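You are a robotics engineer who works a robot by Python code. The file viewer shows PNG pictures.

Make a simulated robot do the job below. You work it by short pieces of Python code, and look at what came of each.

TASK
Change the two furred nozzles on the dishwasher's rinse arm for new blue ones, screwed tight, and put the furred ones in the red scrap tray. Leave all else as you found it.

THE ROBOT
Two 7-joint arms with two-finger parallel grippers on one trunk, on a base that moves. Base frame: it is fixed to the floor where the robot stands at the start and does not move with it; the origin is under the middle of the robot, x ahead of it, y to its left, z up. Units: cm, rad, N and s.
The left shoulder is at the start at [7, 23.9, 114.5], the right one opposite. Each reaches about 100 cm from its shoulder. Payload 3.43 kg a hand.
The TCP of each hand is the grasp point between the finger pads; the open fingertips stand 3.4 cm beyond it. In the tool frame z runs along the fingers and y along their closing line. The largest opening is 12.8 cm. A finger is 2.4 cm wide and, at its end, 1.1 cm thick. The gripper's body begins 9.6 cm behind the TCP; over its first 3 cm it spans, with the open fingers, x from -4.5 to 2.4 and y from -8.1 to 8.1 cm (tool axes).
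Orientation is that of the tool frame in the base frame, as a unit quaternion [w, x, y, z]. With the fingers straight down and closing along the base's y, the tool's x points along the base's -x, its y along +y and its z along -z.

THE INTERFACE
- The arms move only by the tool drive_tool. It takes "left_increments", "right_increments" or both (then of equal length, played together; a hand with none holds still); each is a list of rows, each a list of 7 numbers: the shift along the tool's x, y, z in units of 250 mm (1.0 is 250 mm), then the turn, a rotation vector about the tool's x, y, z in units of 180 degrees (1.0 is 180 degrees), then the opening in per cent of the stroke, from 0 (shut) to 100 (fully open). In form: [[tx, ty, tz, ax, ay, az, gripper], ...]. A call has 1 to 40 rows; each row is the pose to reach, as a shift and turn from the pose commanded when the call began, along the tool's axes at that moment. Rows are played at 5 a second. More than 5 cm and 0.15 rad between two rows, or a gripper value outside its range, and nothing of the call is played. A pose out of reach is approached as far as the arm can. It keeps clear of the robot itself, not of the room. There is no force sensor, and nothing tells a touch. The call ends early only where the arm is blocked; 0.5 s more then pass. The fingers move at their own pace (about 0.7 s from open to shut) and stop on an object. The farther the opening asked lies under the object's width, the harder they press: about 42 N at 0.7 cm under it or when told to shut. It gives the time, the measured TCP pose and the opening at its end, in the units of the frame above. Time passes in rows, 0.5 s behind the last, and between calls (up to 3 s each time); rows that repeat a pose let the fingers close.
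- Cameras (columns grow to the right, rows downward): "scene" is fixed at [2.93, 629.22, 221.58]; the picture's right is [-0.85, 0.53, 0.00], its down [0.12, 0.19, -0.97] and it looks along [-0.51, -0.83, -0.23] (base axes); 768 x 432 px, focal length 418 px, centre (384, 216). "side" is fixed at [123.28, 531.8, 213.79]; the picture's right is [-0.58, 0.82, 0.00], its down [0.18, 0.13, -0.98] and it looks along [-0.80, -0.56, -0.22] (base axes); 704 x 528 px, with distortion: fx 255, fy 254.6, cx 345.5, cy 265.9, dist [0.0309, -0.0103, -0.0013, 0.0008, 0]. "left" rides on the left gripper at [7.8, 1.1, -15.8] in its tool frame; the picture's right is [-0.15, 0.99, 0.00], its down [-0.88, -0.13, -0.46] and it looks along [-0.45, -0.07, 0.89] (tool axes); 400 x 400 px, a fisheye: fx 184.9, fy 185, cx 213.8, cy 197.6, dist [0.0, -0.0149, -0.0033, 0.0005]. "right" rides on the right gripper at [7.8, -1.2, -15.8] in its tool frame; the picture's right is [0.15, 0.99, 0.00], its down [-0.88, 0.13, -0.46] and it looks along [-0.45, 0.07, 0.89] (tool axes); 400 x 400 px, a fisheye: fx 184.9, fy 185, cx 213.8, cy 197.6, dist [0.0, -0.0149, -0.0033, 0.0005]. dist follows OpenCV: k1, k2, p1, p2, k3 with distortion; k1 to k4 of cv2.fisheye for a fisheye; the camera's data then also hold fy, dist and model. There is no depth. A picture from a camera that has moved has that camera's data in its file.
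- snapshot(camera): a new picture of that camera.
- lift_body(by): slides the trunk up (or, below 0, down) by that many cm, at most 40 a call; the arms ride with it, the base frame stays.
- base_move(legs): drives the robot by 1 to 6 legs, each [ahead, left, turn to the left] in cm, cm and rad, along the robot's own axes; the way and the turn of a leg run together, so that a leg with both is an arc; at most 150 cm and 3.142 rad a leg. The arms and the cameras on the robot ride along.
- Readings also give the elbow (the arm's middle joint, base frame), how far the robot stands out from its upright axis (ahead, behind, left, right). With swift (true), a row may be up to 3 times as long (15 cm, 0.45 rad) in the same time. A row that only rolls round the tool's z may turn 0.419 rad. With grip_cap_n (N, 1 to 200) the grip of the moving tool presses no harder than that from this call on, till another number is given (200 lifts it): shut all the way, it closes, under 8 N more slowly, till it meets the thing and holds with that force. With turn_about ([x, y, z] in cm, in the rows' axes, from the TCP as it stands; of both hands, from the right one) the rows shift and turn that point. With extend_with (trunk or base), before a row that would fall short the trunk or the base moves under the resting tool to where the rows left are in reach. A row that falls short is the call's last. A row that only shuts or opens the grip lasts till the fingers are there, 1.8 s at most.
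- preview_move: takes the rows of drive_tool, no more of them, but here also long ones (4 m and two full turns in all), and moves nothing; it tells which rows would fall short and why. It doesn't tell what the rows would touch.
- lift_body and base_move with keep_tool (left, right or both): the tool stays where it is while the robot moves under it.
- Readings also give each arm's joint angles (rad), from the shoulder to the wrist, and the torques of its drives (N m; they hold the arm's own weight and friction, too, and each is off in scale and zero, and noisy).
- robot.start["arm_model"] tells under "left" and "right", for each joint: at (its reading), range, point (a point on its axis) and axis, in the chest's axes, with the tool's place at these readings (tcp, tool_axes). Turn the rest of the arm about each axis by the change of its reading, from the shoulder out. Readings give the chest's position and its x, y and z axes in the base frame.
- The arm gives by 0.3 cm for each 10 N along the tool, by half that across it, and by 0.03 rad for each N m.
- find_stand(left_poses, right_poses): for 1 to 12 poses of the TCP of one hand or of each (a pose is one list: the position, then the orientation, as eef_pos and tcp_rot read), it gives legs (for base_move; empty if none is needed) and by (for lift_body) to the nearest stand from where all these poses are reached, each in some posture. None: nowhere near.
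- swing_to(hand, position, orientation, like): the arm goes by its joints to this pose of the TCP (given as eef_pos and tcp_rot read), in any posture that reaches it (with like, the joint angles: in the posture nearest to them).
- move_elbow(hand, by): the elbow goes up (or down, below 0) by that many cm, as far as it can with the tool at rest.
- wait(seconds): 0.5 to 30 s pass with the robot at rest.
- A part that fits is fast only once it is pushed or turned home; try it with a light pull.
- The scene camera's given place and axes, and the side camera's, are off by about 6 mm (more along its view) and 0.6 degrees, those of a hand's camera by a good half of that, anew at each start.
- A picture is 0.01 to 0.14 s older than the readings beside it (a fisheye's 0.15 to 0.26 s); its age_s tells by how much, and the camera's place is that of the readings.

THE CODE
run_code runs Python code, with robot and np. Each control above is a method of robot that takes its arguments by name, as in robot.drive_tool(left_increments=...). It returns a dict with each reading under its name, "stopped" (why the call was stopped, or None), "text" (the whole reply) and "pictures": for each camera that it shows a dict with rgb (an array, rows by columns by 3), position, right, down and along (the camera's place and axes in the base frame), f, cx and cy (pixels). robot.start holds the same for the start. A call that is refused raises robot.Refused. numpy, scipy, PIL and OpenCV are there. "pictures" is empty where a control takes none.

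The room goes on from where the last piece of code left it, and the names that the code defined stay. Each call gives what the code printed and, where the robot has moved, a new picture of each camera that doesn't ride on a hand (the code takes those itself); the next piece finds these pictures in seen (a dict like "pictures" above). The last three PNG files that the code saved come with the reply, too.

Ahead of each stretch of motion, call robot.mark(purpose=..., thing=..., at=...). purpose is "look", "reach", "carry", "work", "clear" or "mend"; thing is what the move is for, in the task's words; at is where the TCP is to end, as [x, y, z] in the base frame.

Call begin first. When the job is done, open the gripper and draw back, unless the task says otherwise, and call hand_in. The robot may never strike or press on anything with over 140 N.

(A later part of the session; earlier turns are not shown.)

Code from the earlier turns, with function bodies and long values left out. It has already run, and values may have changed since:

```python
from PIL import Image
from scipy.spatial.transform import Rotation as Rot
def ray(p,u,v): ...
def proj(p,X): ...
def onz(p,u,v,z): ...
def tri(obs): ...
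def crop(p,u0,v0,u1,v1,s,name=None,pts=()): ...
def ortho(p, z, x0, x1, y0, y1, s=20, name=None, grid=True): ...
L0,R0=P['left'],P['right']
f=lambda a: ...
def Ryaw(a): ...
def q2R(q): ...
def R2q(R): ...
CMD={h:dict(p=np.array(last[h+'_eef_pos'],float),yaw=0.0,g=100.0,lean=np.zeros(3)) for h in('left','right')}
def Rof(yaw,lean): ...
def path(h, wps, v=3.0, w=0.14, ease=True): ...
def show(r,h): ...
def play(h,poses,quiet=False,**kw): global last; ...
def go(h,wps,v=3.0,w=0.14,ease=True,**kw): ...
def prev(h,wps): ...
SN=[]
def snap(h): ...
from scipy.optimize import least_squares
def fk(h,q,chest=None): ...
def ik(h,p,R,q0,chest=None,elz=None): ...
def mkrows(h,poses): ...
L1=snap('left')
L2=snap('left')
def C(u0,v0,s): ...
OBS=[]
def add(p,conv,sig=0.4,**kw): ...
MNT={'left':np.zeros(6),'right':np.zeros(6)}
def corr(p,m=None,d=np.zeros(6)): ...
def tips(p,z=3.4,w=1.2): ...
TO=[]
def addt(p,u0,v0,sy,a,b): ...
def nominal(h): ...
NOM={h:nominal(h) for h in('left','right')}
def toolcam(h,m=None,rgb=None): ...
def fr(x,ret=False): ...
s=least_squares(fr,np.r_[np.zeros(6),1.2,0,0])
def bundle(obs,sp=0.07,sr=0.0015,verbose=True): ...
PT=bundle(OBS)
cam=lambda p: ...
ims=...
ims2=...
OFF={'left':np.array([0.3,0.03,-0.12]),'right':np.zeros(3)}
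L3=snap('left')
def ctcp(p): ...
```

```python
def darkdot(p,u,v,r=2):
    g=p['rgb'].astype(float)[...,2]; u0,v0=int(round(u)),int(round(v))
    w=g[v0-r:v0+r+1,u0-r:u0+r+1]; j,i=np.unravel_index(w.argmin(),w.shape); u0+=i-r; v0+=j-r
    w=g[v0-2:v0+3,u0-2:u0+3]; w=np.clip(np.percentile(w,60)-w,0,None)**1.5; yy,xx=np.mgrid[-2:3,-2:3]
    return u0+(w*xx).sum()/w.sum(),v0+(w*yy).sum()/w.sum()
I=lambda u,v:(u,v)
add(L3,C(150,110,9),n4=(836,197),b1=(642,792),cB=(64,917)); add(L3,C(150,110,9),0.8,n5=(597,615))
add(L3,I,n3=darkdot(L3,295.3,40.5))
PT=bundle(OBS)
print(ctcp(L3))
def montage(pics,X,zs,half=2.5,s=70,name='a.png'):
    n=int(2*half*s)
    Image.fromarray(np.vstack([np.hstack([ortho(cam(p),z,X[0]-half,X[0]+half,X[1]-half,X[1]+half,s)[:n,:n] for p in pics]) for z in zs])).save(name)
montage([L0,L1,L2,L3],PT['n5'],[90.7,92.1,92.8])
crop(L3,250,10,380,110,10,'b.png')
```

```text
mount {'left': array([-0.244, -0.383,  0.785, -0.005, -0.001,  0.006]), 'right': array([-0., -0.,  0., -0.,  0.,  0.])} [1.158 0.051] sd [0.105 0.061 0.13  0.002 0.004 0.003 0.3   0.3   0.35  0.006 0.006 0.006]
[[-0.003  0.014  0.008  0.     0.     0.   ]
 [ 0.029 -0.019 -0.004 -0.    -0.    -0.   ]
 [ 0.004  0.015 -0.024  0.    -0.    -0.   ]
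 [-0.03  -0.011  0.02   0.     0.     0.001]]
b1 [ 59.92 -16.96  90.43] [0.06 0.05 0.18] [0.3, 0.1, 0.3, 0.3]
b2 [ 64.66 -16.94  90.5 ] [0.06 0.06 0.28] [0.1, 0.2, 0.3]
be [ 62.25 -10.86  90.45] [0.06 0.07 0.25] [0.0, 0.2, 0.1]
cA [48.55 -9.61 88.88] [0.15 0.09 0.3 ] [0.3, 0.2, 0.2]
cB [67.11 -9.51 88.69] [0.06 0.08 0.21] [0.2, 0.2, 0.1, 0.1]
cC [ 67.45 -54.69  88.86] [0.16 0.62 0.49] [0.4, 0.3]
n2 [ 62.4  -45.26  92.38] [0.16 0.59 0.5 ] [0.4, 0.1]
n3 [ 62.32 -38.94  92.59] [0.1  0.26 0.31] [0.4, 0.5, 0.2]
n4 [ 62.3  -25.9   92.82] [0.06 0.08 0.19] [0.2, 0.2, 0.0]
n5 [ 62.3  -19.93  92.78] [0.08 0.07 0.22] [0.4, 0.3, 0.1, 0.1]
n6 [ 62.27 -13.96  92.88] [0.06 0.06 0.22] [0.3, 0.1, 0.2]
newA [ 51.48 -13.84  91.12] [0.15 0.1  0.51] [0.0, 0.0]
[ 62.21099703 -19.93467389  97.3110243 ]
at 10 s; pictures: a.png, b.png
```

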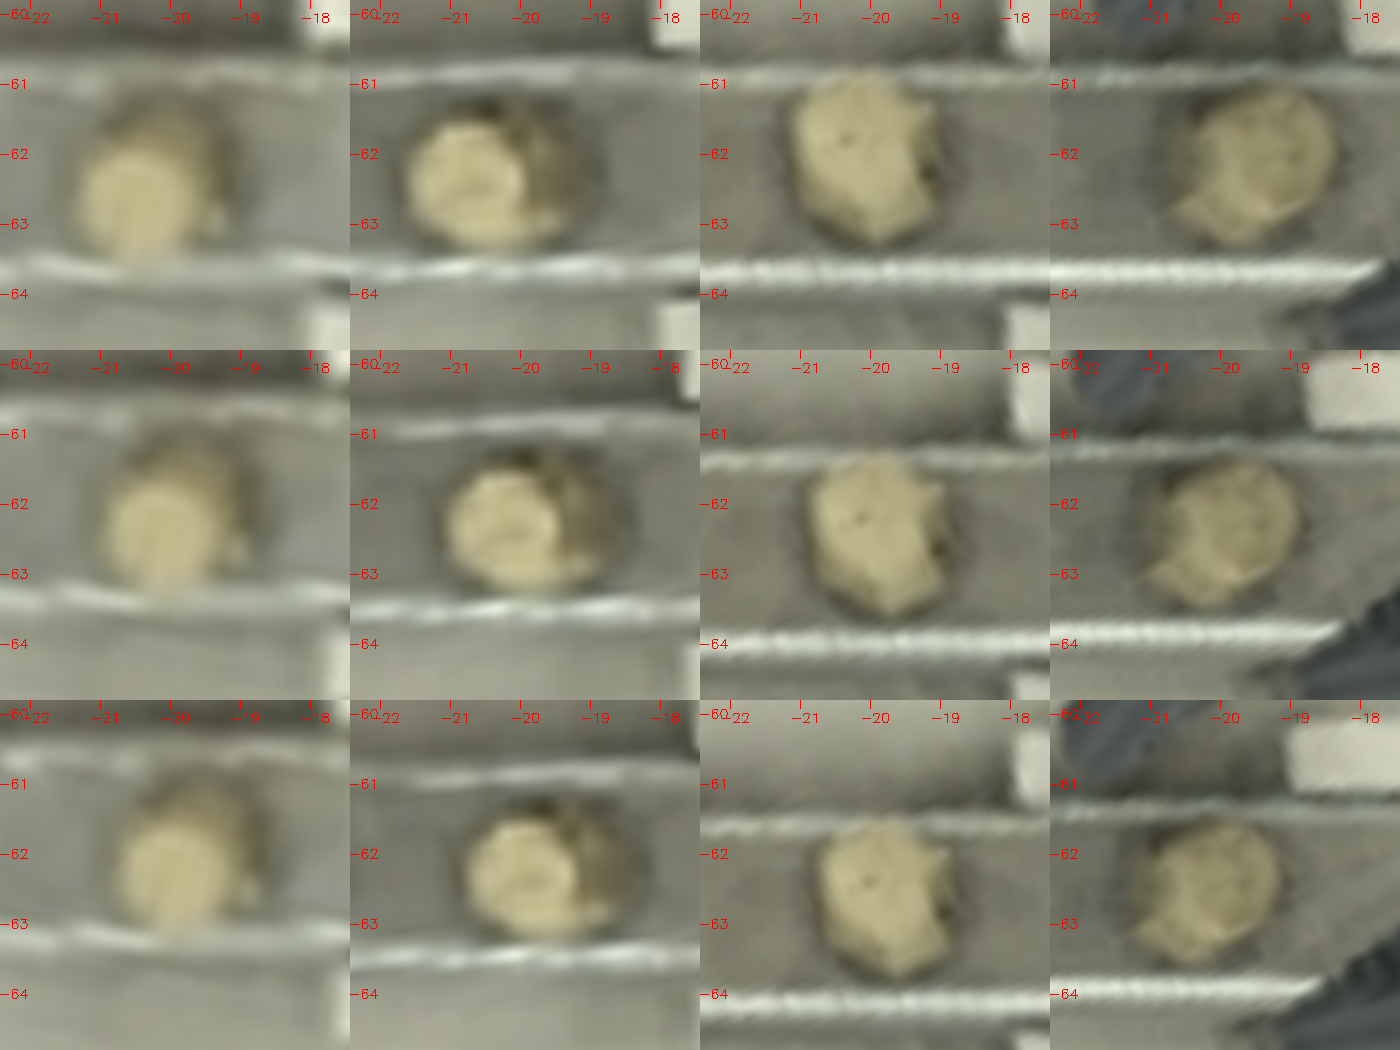

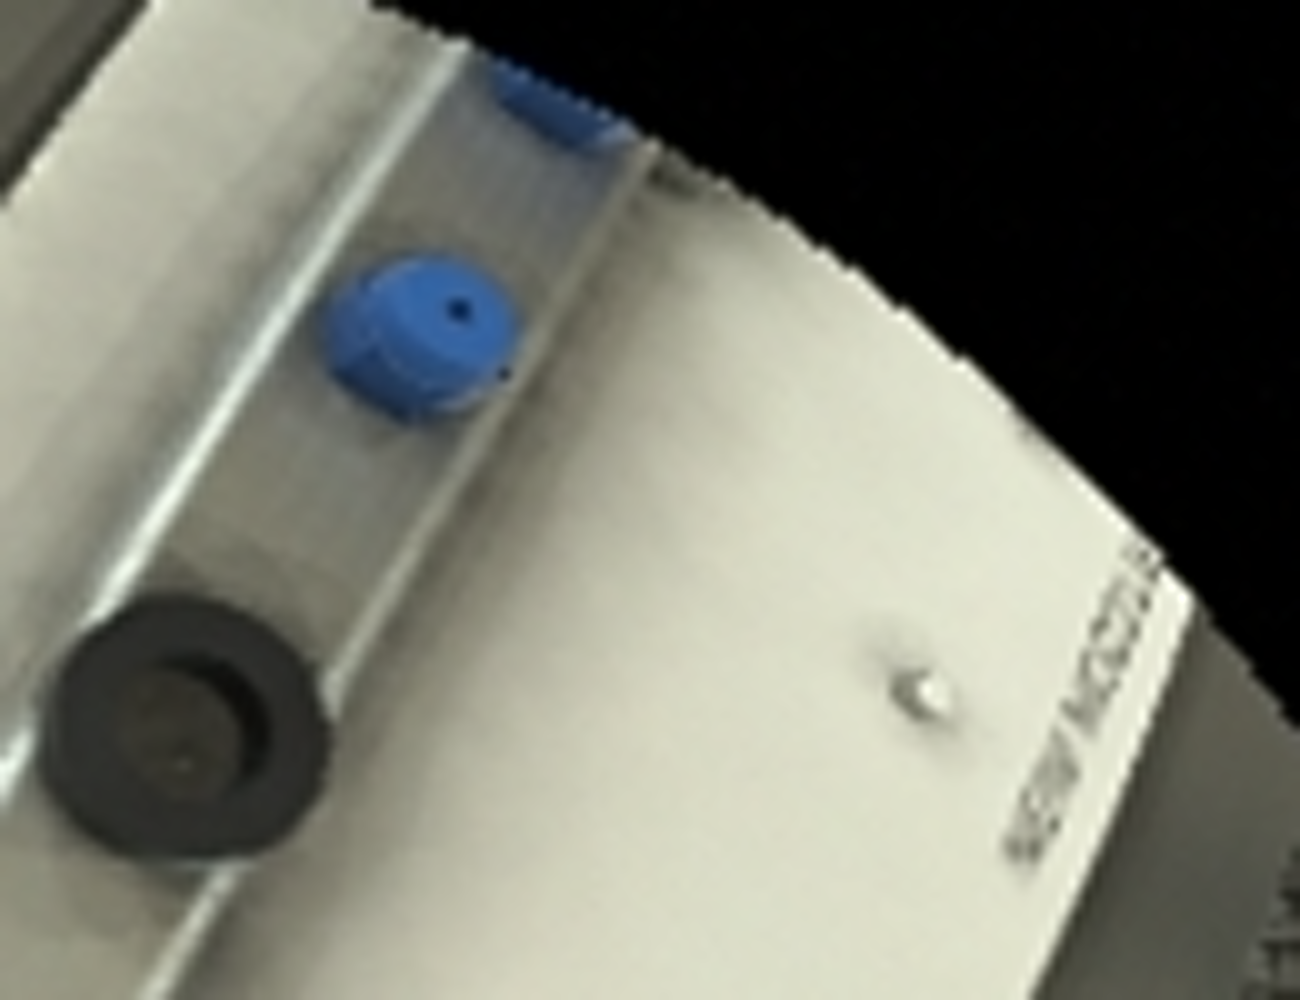

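```python
N5=CMD['left']['p']+np.array([0.06,0,0]); N5[2]=94.45+OFF['left'][2]
robot.mark(purpose='reach',thing='furred nozzle (left one)',at=[62.3,-19.9,94.45])
ps=path('left',[dict(p=N5,yaw=-4.15,g=24)],v=0.9)
ps+= [(N5,-4.15,0,np.zeros(3))]
play('left',ps); L4=snap('left'); print(ctcp(L4))
crop(cam(L4),160,120,280,230,9,'a.png',list(PT.values()))
```

```text
t=12.2 left pos [ 62.41 -19.97  94.43] err [-0.22 -0.04  0.1 ] yaw -4.150 roterr [-0.004  0.002  0.005] open 1.96 q [ 1.6  -0.22 -1.5   1.02  1.56 -1.64 -2.9 ] tq [18.57, 0.66, 7.68, 3.4, 0.43, -0.51, -0.76] stopped None
[ 62.29753816 -19.99529955  94.4234658 ]
at 12 s; pictures: scene, side, a.png
```

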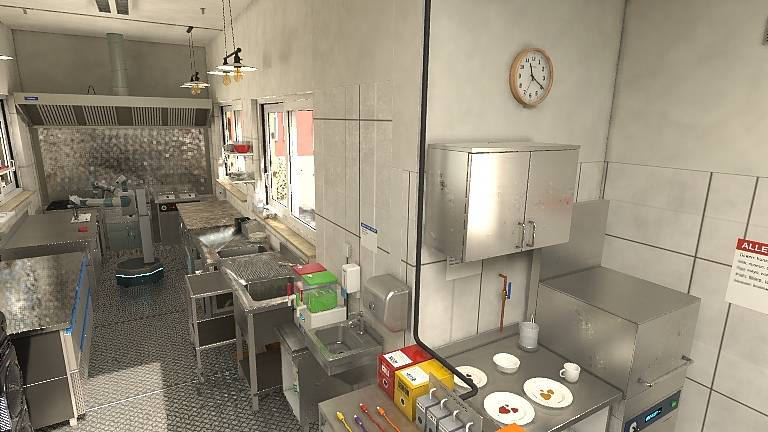

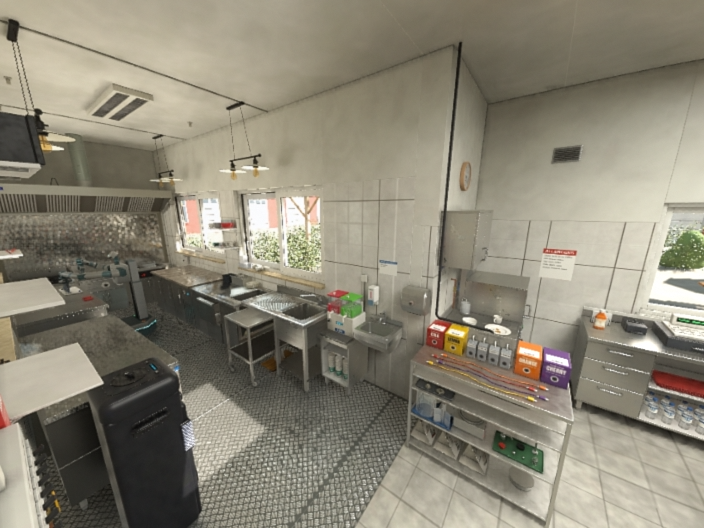

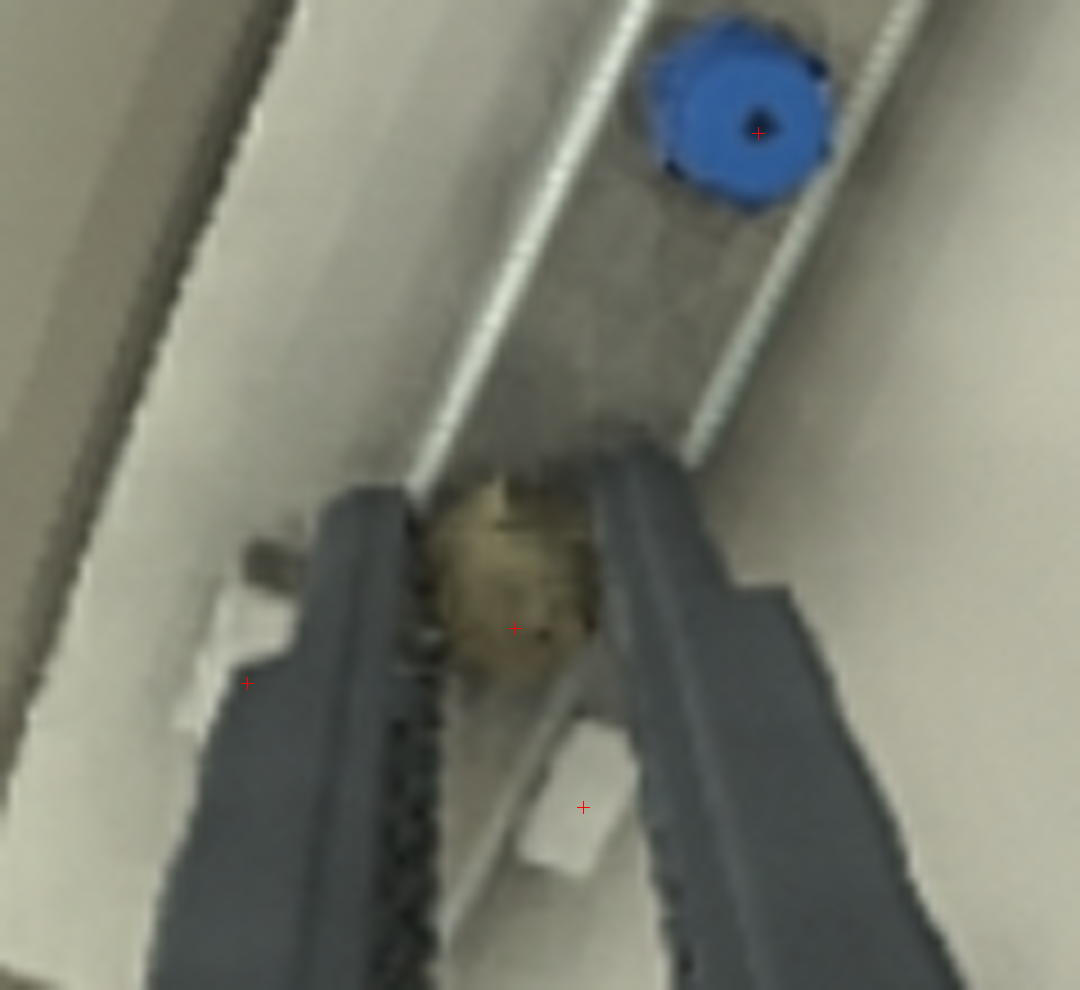

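```python
robot.mark(purpose='work',thing='furred nozzle (left one): unscrew',at=[62.3,-19.9,94.6])
go('left',[dict(p=N5+[0,0,0.03],yaw=-3.2)],w=0.14); L5=snap('left'); print(ctcp(L5))
crop(cam(L5),160,120,280,230,9,'a.png',list(PT.values())); crop(cam(L5),0,0,400,400,3,'b.png',list(PT.values()))
```

```text
t=14.5 left pos [ 62.38 -19.75  94.4 ] err [-0.25  0.18  0.04] yaw -3.200 roterr [-0.004  0.002  0.   ] open 1.96 q [ 1.6  -0.22 -1.5   1.02  1.56 -1.63 -1.96] tq [18.51, 1.27, 8.44, 3.06, 0.27, -0.62, -0.65] stopped None
[ 62.35022288 -19.89020224  94.51512153]
at 15 s; pictures: scene, side, a.png, b.png
```

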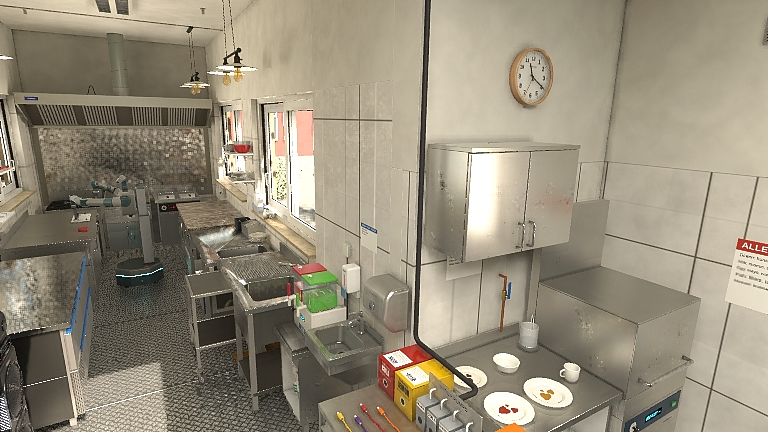

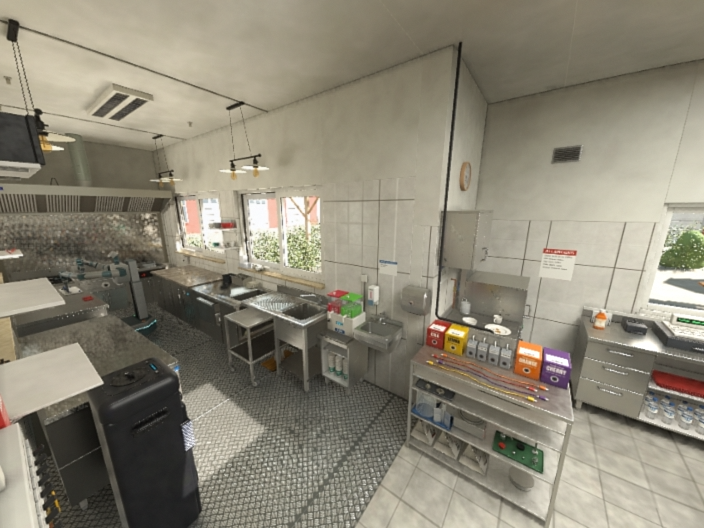

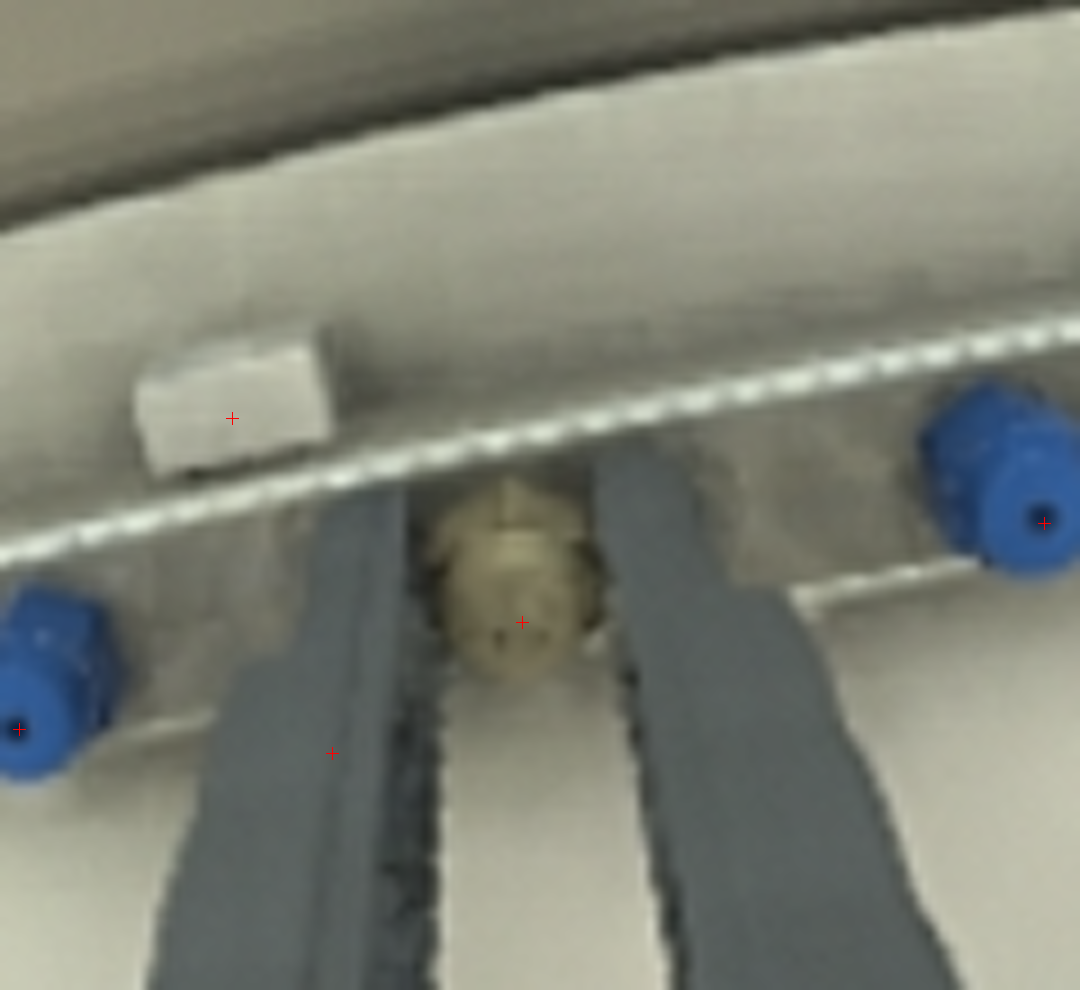

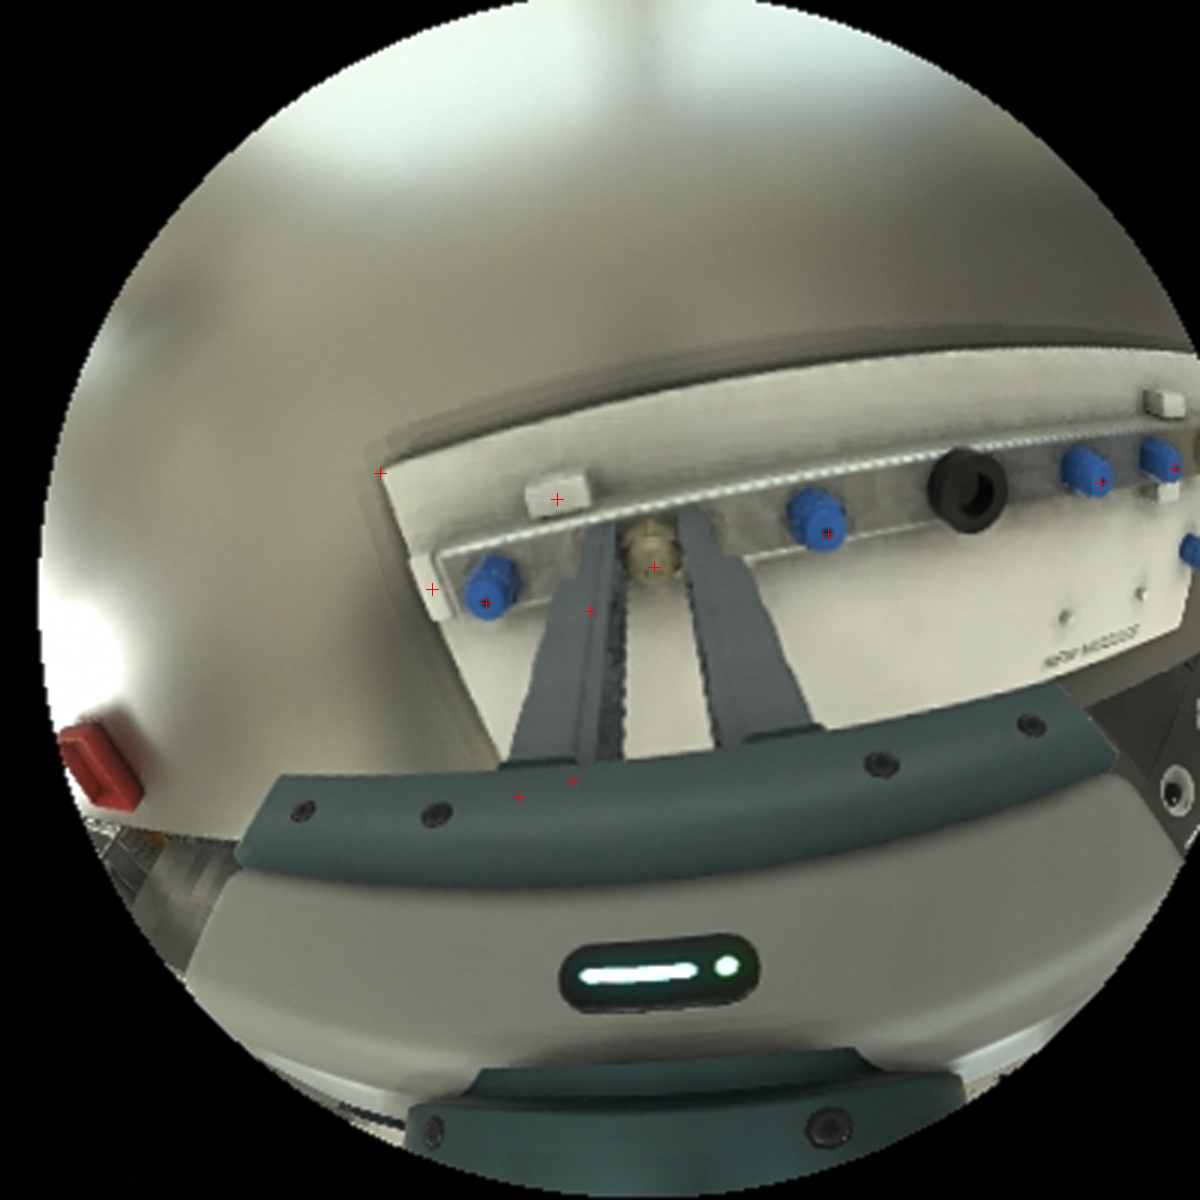

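```python
try:
    go('left',[dict(p=N5+[0,0,0.2],yaw=1.62)],w=0.36)
except robot.Refused as e: print('refused',e)
L6=snap('left'); print(ctcp(L6))
crop(cam(L6),160,120,280,230,9,'a.png',list(PT.values())); crop(cam(L6),0,0,400,400,3,'b.png',list(PT.values()))
```

```text
t=18.1 left pos [ 62.61 -19.8   94.49] err [-0.02  0.13 -0.04] yaw 1.620 roterr [ 0.004  0.002 -0.001] open 1.96 q [ 1.59 -0.23 -1.49  1.01  1.54 -1.65  2.86] tq [19.39, -0.04, 9.33, 4.44, 0.27, -0.5, -0.65] stopped None
[ 62.45817797 -19.92572829  94.57479117]
at 18 s; pictures: scene, side, a.png, b.png
```

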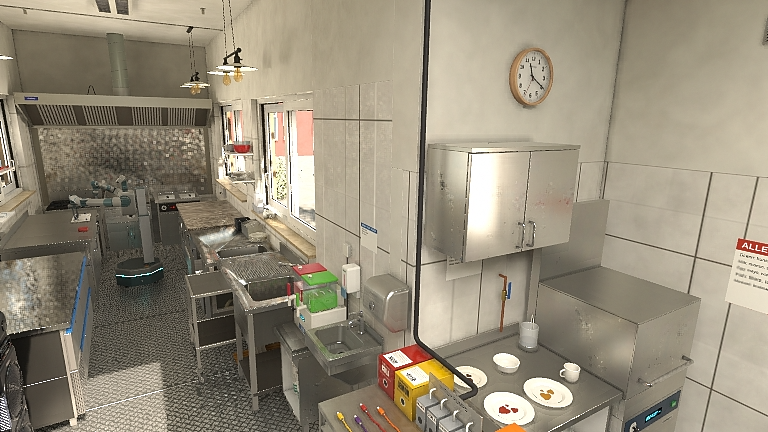

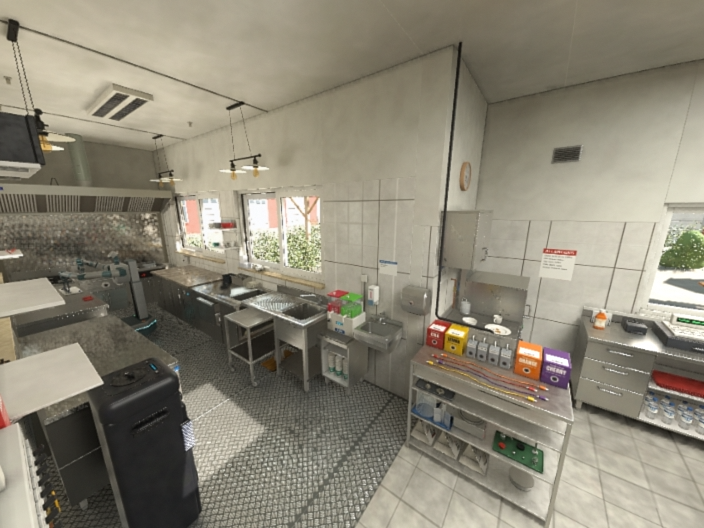

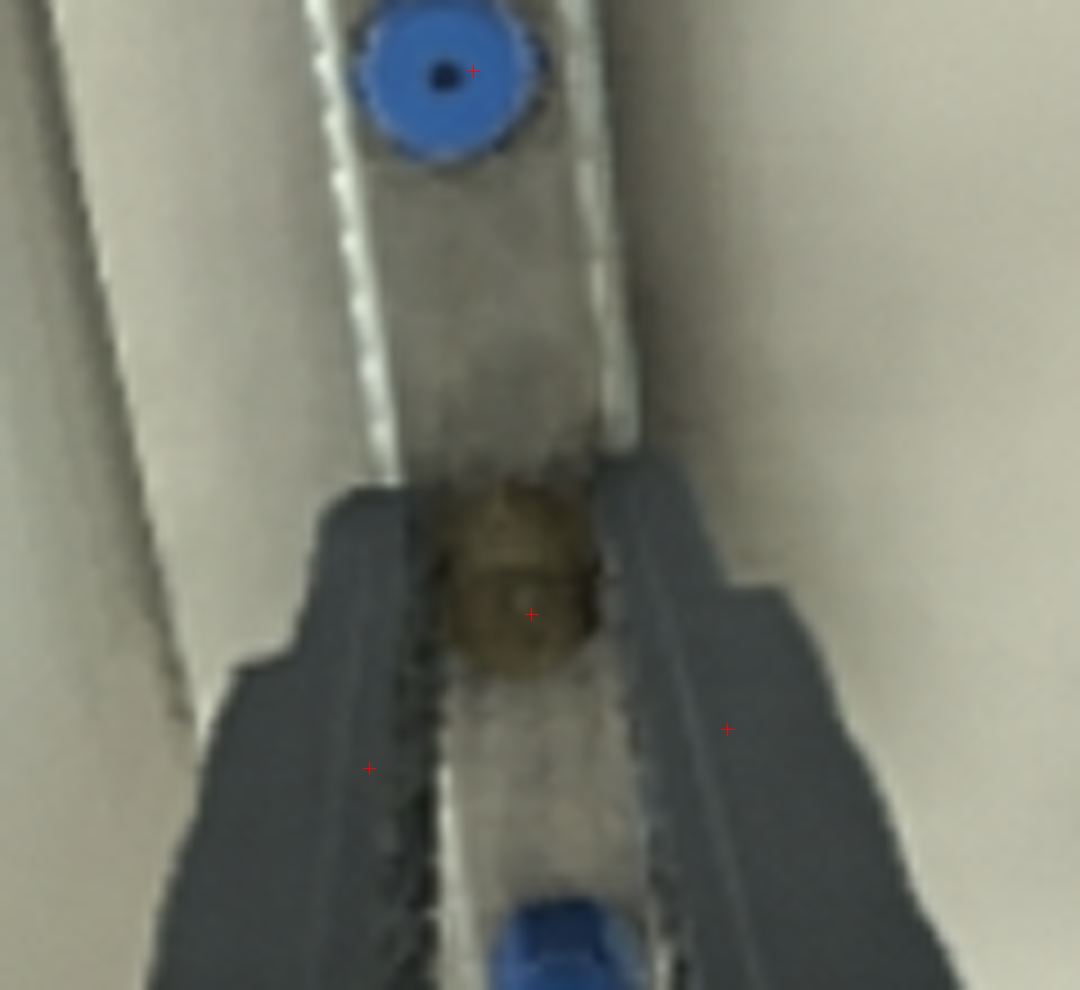

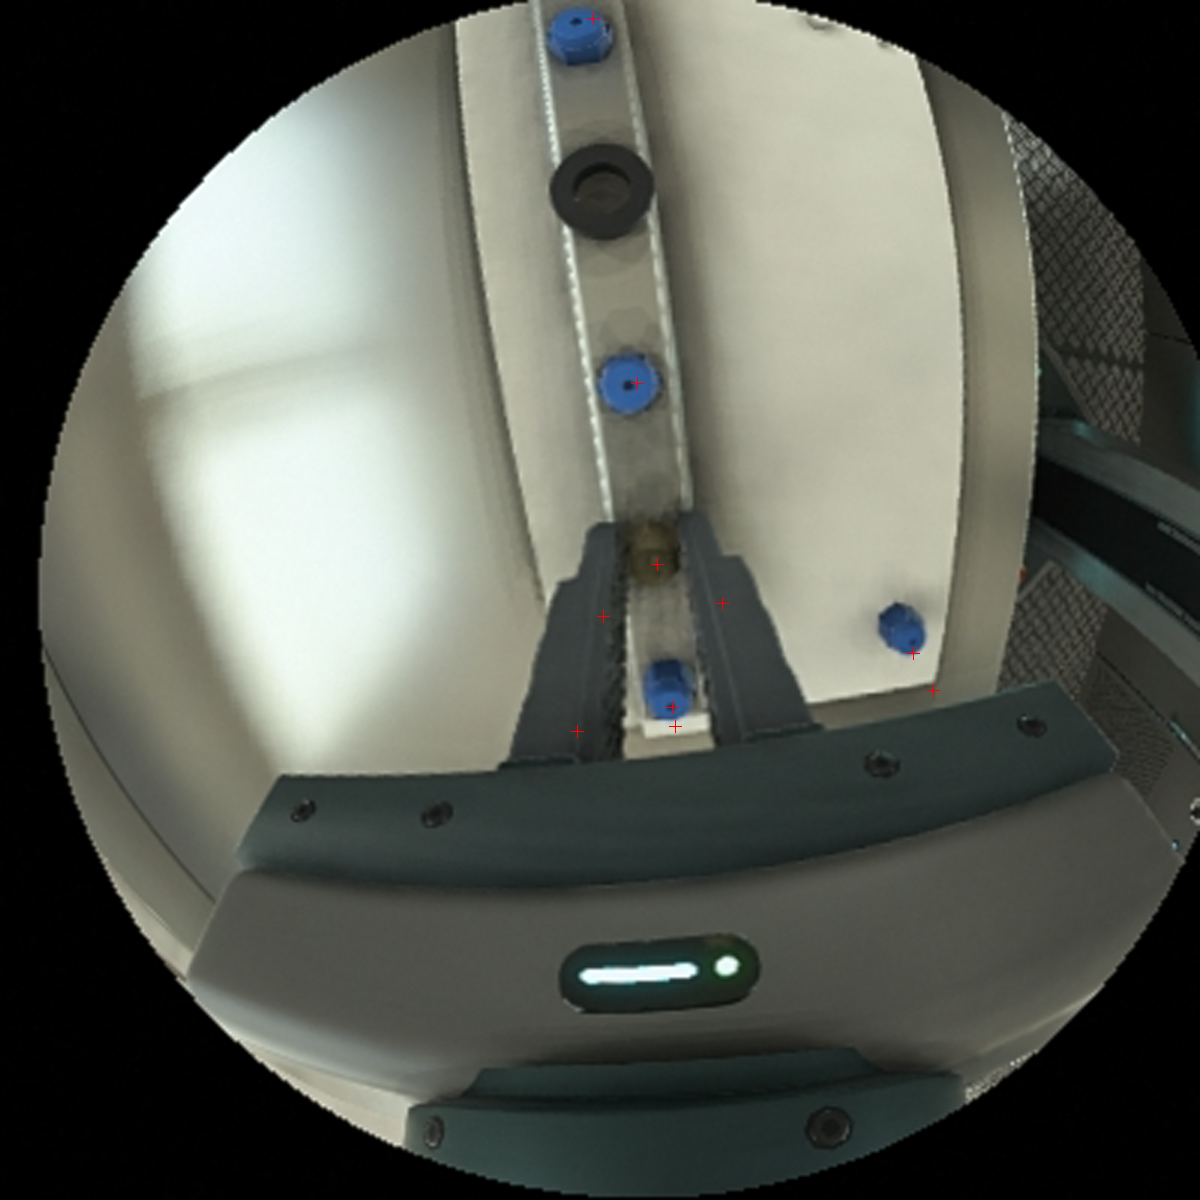

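```python
L6b=snap('left'); print(L6['age_s'],L6b['age_s'],ctcp(L6b))
for p in(L6,L6b):
    c=cam(p)
    for n,(u,v) in dict(n3=(191.7,6.8),n4=(209,128),n6=(222.7,235.3),newA=(304,213.5)).items():
        uv=darkdot(p,u,v); print(n,np.round(uv,1),(onz(c,*uv,PT[n][2])-PT[n]).round(2))
crop(cam(L6b),0,0,400,400,3,'b.png',list(PT.values()))
ortho(cam(L6b),88.8,40,72,-45,-4,30,'a.png'); ortho(cam(L3),88.8,40,72,-45,-4,30,'c.png')
```

```text
0.243 0.243 [ 62.45817797 -19.92572829  94.57479117]
n3 [191.6   6.7] [0.55 0.03 0.  ]
n4 [209.  128.1] [0.28 0.02 0.  ]
n6 [223.1 235.3] [ 0.05 -0.01  0.  ]
newA [304.2 213.9] [ 0.08 -0.57  0.  ]
n3 [191.6   6.7] [0.54 0.03 0.  ]
n4 [209.  128.1] [0.28 0.02 0.  ]
n6 [223.1 235.3] [ 0.05 -0.01  0.  ]
newA [304.1 213.9] [ 0.09 -0.58  0.  ]
at 18 s; pictures: b.png, a.png, c.png
```

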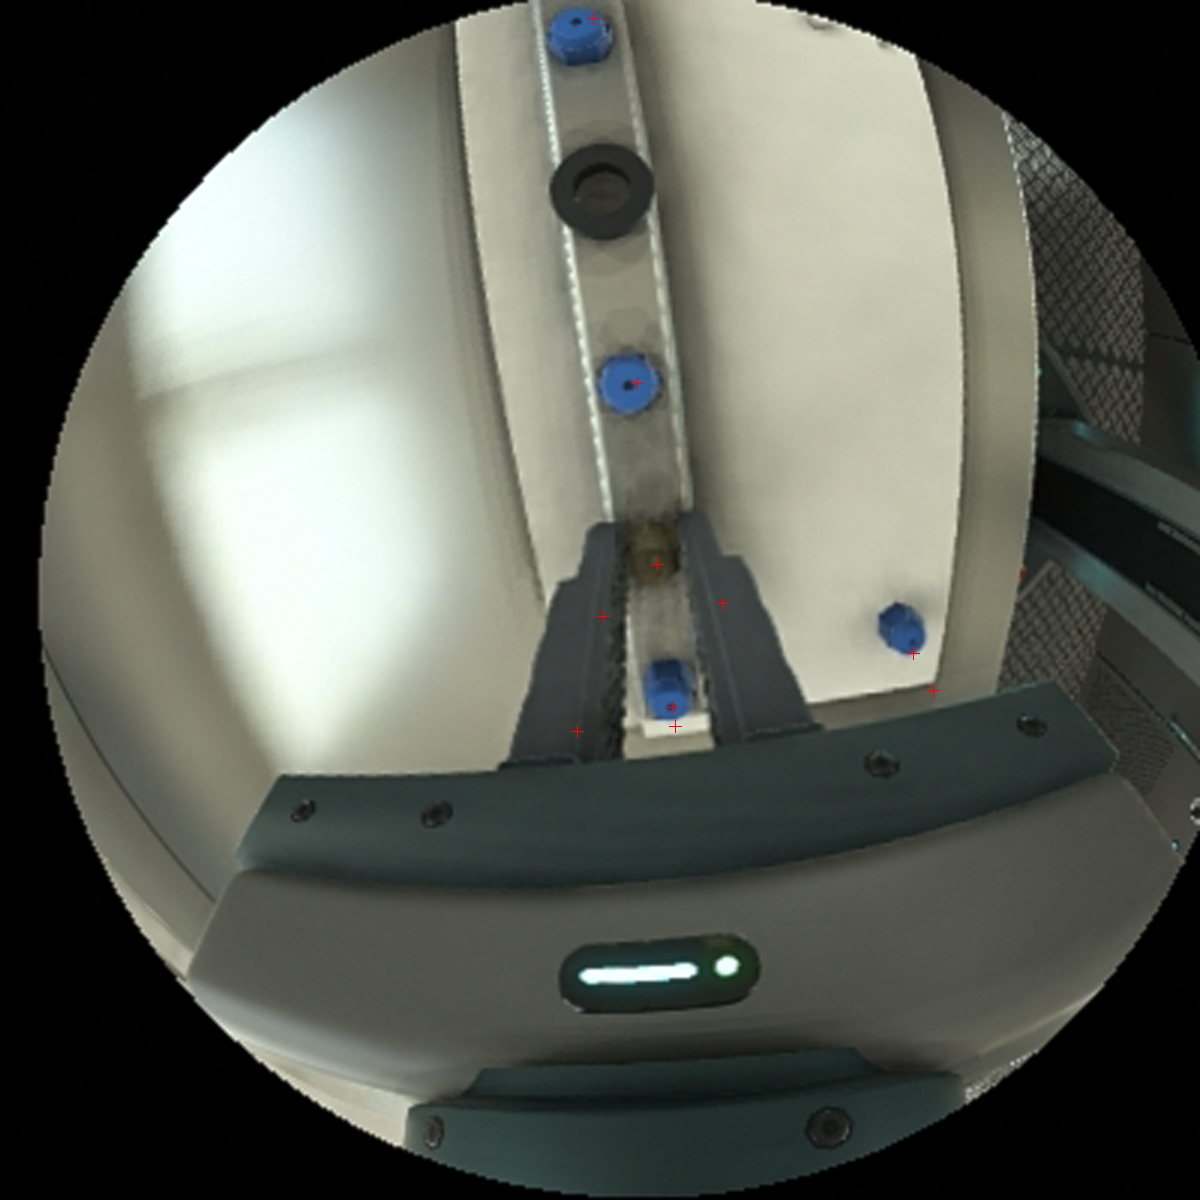

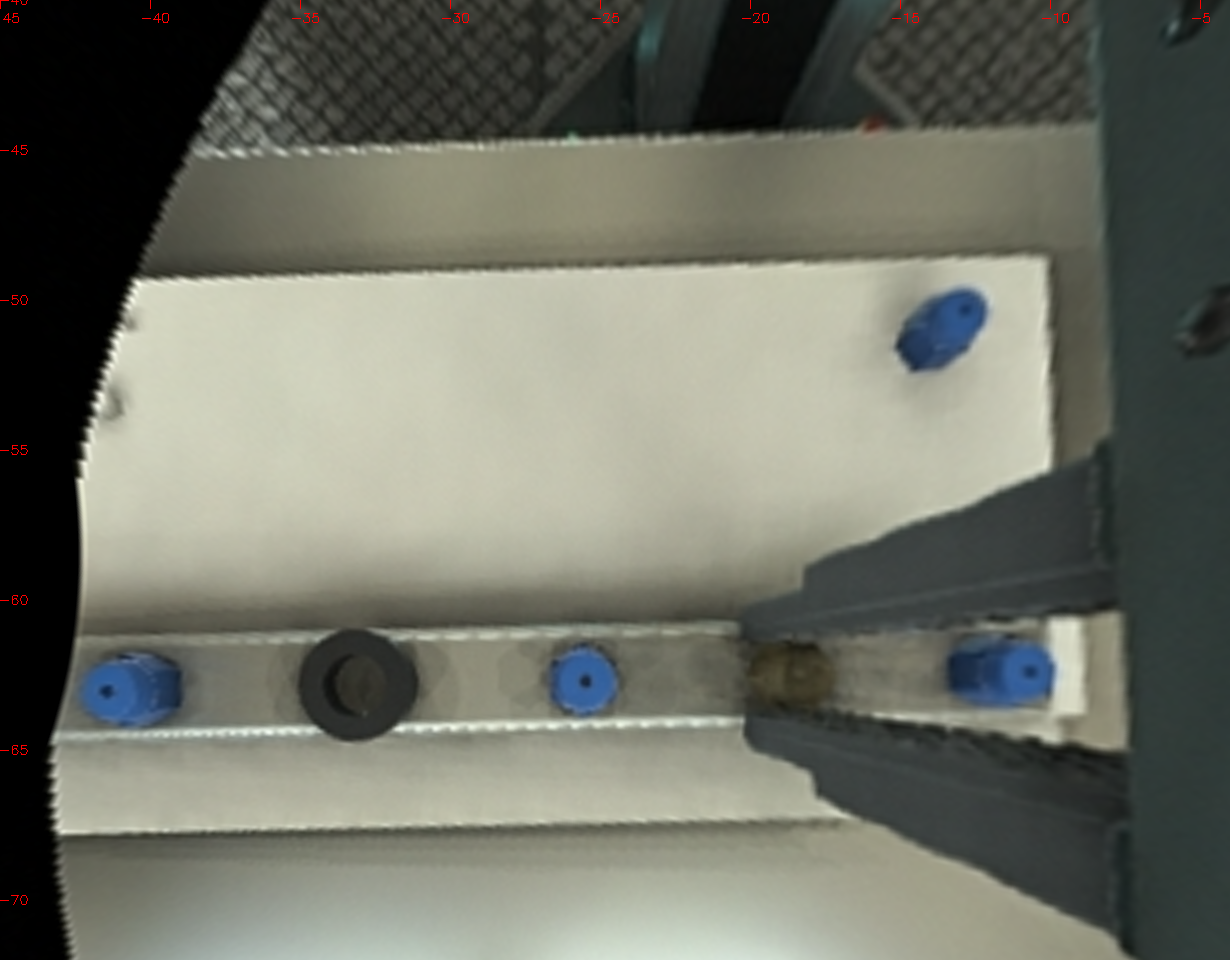

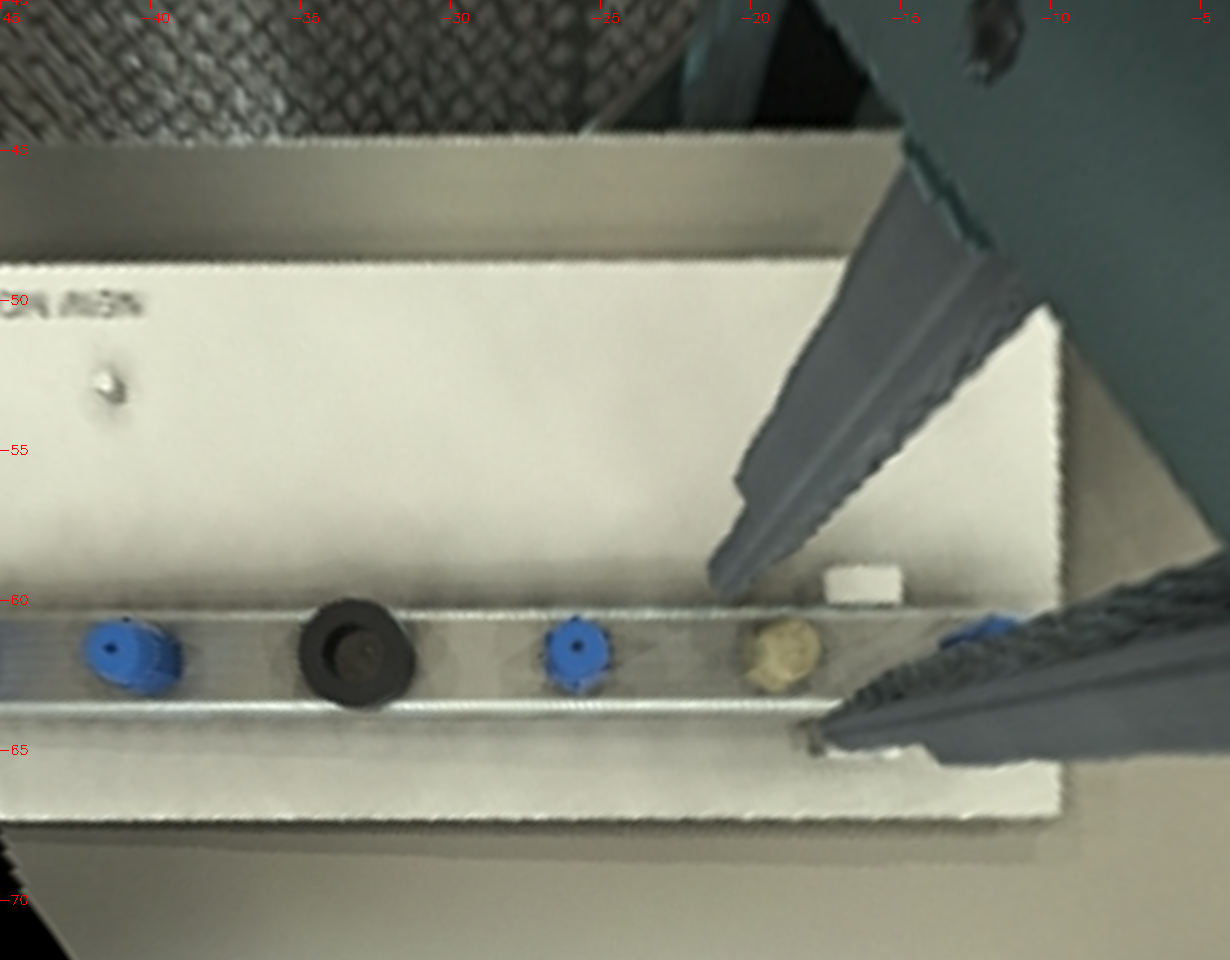

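```python
Z3=np.zeros(3)
def hold(h,n=1): c=CMD[h]; return [(c['p'],c['yaw'],c['g'],c['lean'])]*n
p=N5+[0,0,0.6]
play('left',[(N5+[0,0,0.4],1.62,0,Z3),(p,1.62,0,Z3),(p,1.62,0,Z3)]); L7=snap('left'); print(ctcp(L7))
c=cam(L7)
for n,(u,v) in dict(n3=(196,8),n4=(211,128),n6=(223,234),newA=(303,215)).items():
    uv=darkdot(L7,u,v,3); print(n,np.round(uv,1),proj(c,PT[n]).round(1),(onz(c,*uv,PT[n][2])-PT[n]).round(2))
crop(cam(L7),160,120,280,250,9,'a.png',list(PT.values())); crop(cam(L7),0,0,400,400,3,'b.png',list(PT.values()))
```

```text
t=18.9 left pos [ 62.42 -19.89  94.86] err [-0.21  0.04 -0.07] yaw 1.620 roterr [0.006 0.    0.   ] open 1.96 q [ 1.6  -0.23 -1.48  1.01  1.55 -1.65  2.86] tq [20.02, 0.24, 9.29, 2.74, 0.45, -0.09, -0.78] stopped None
[ 62.30531854 -19.95377398  94.86032899]
n3 [195.4   6.5] [196.1   7.2] [ 0.06 -0.12  0.  ]
n4 [210.3 127.9] [210.5 127.6] [0.02 0.03 0.  ]
n6 [222.2 235.5] [222.1 234. ] [0.   0.24 0.  ]
newA [302.2 214.4] [302.1 216.6] [ 0.03 -0.35  0.  ]
at 19 s; pictures: scene, side, a.png, b.png
```

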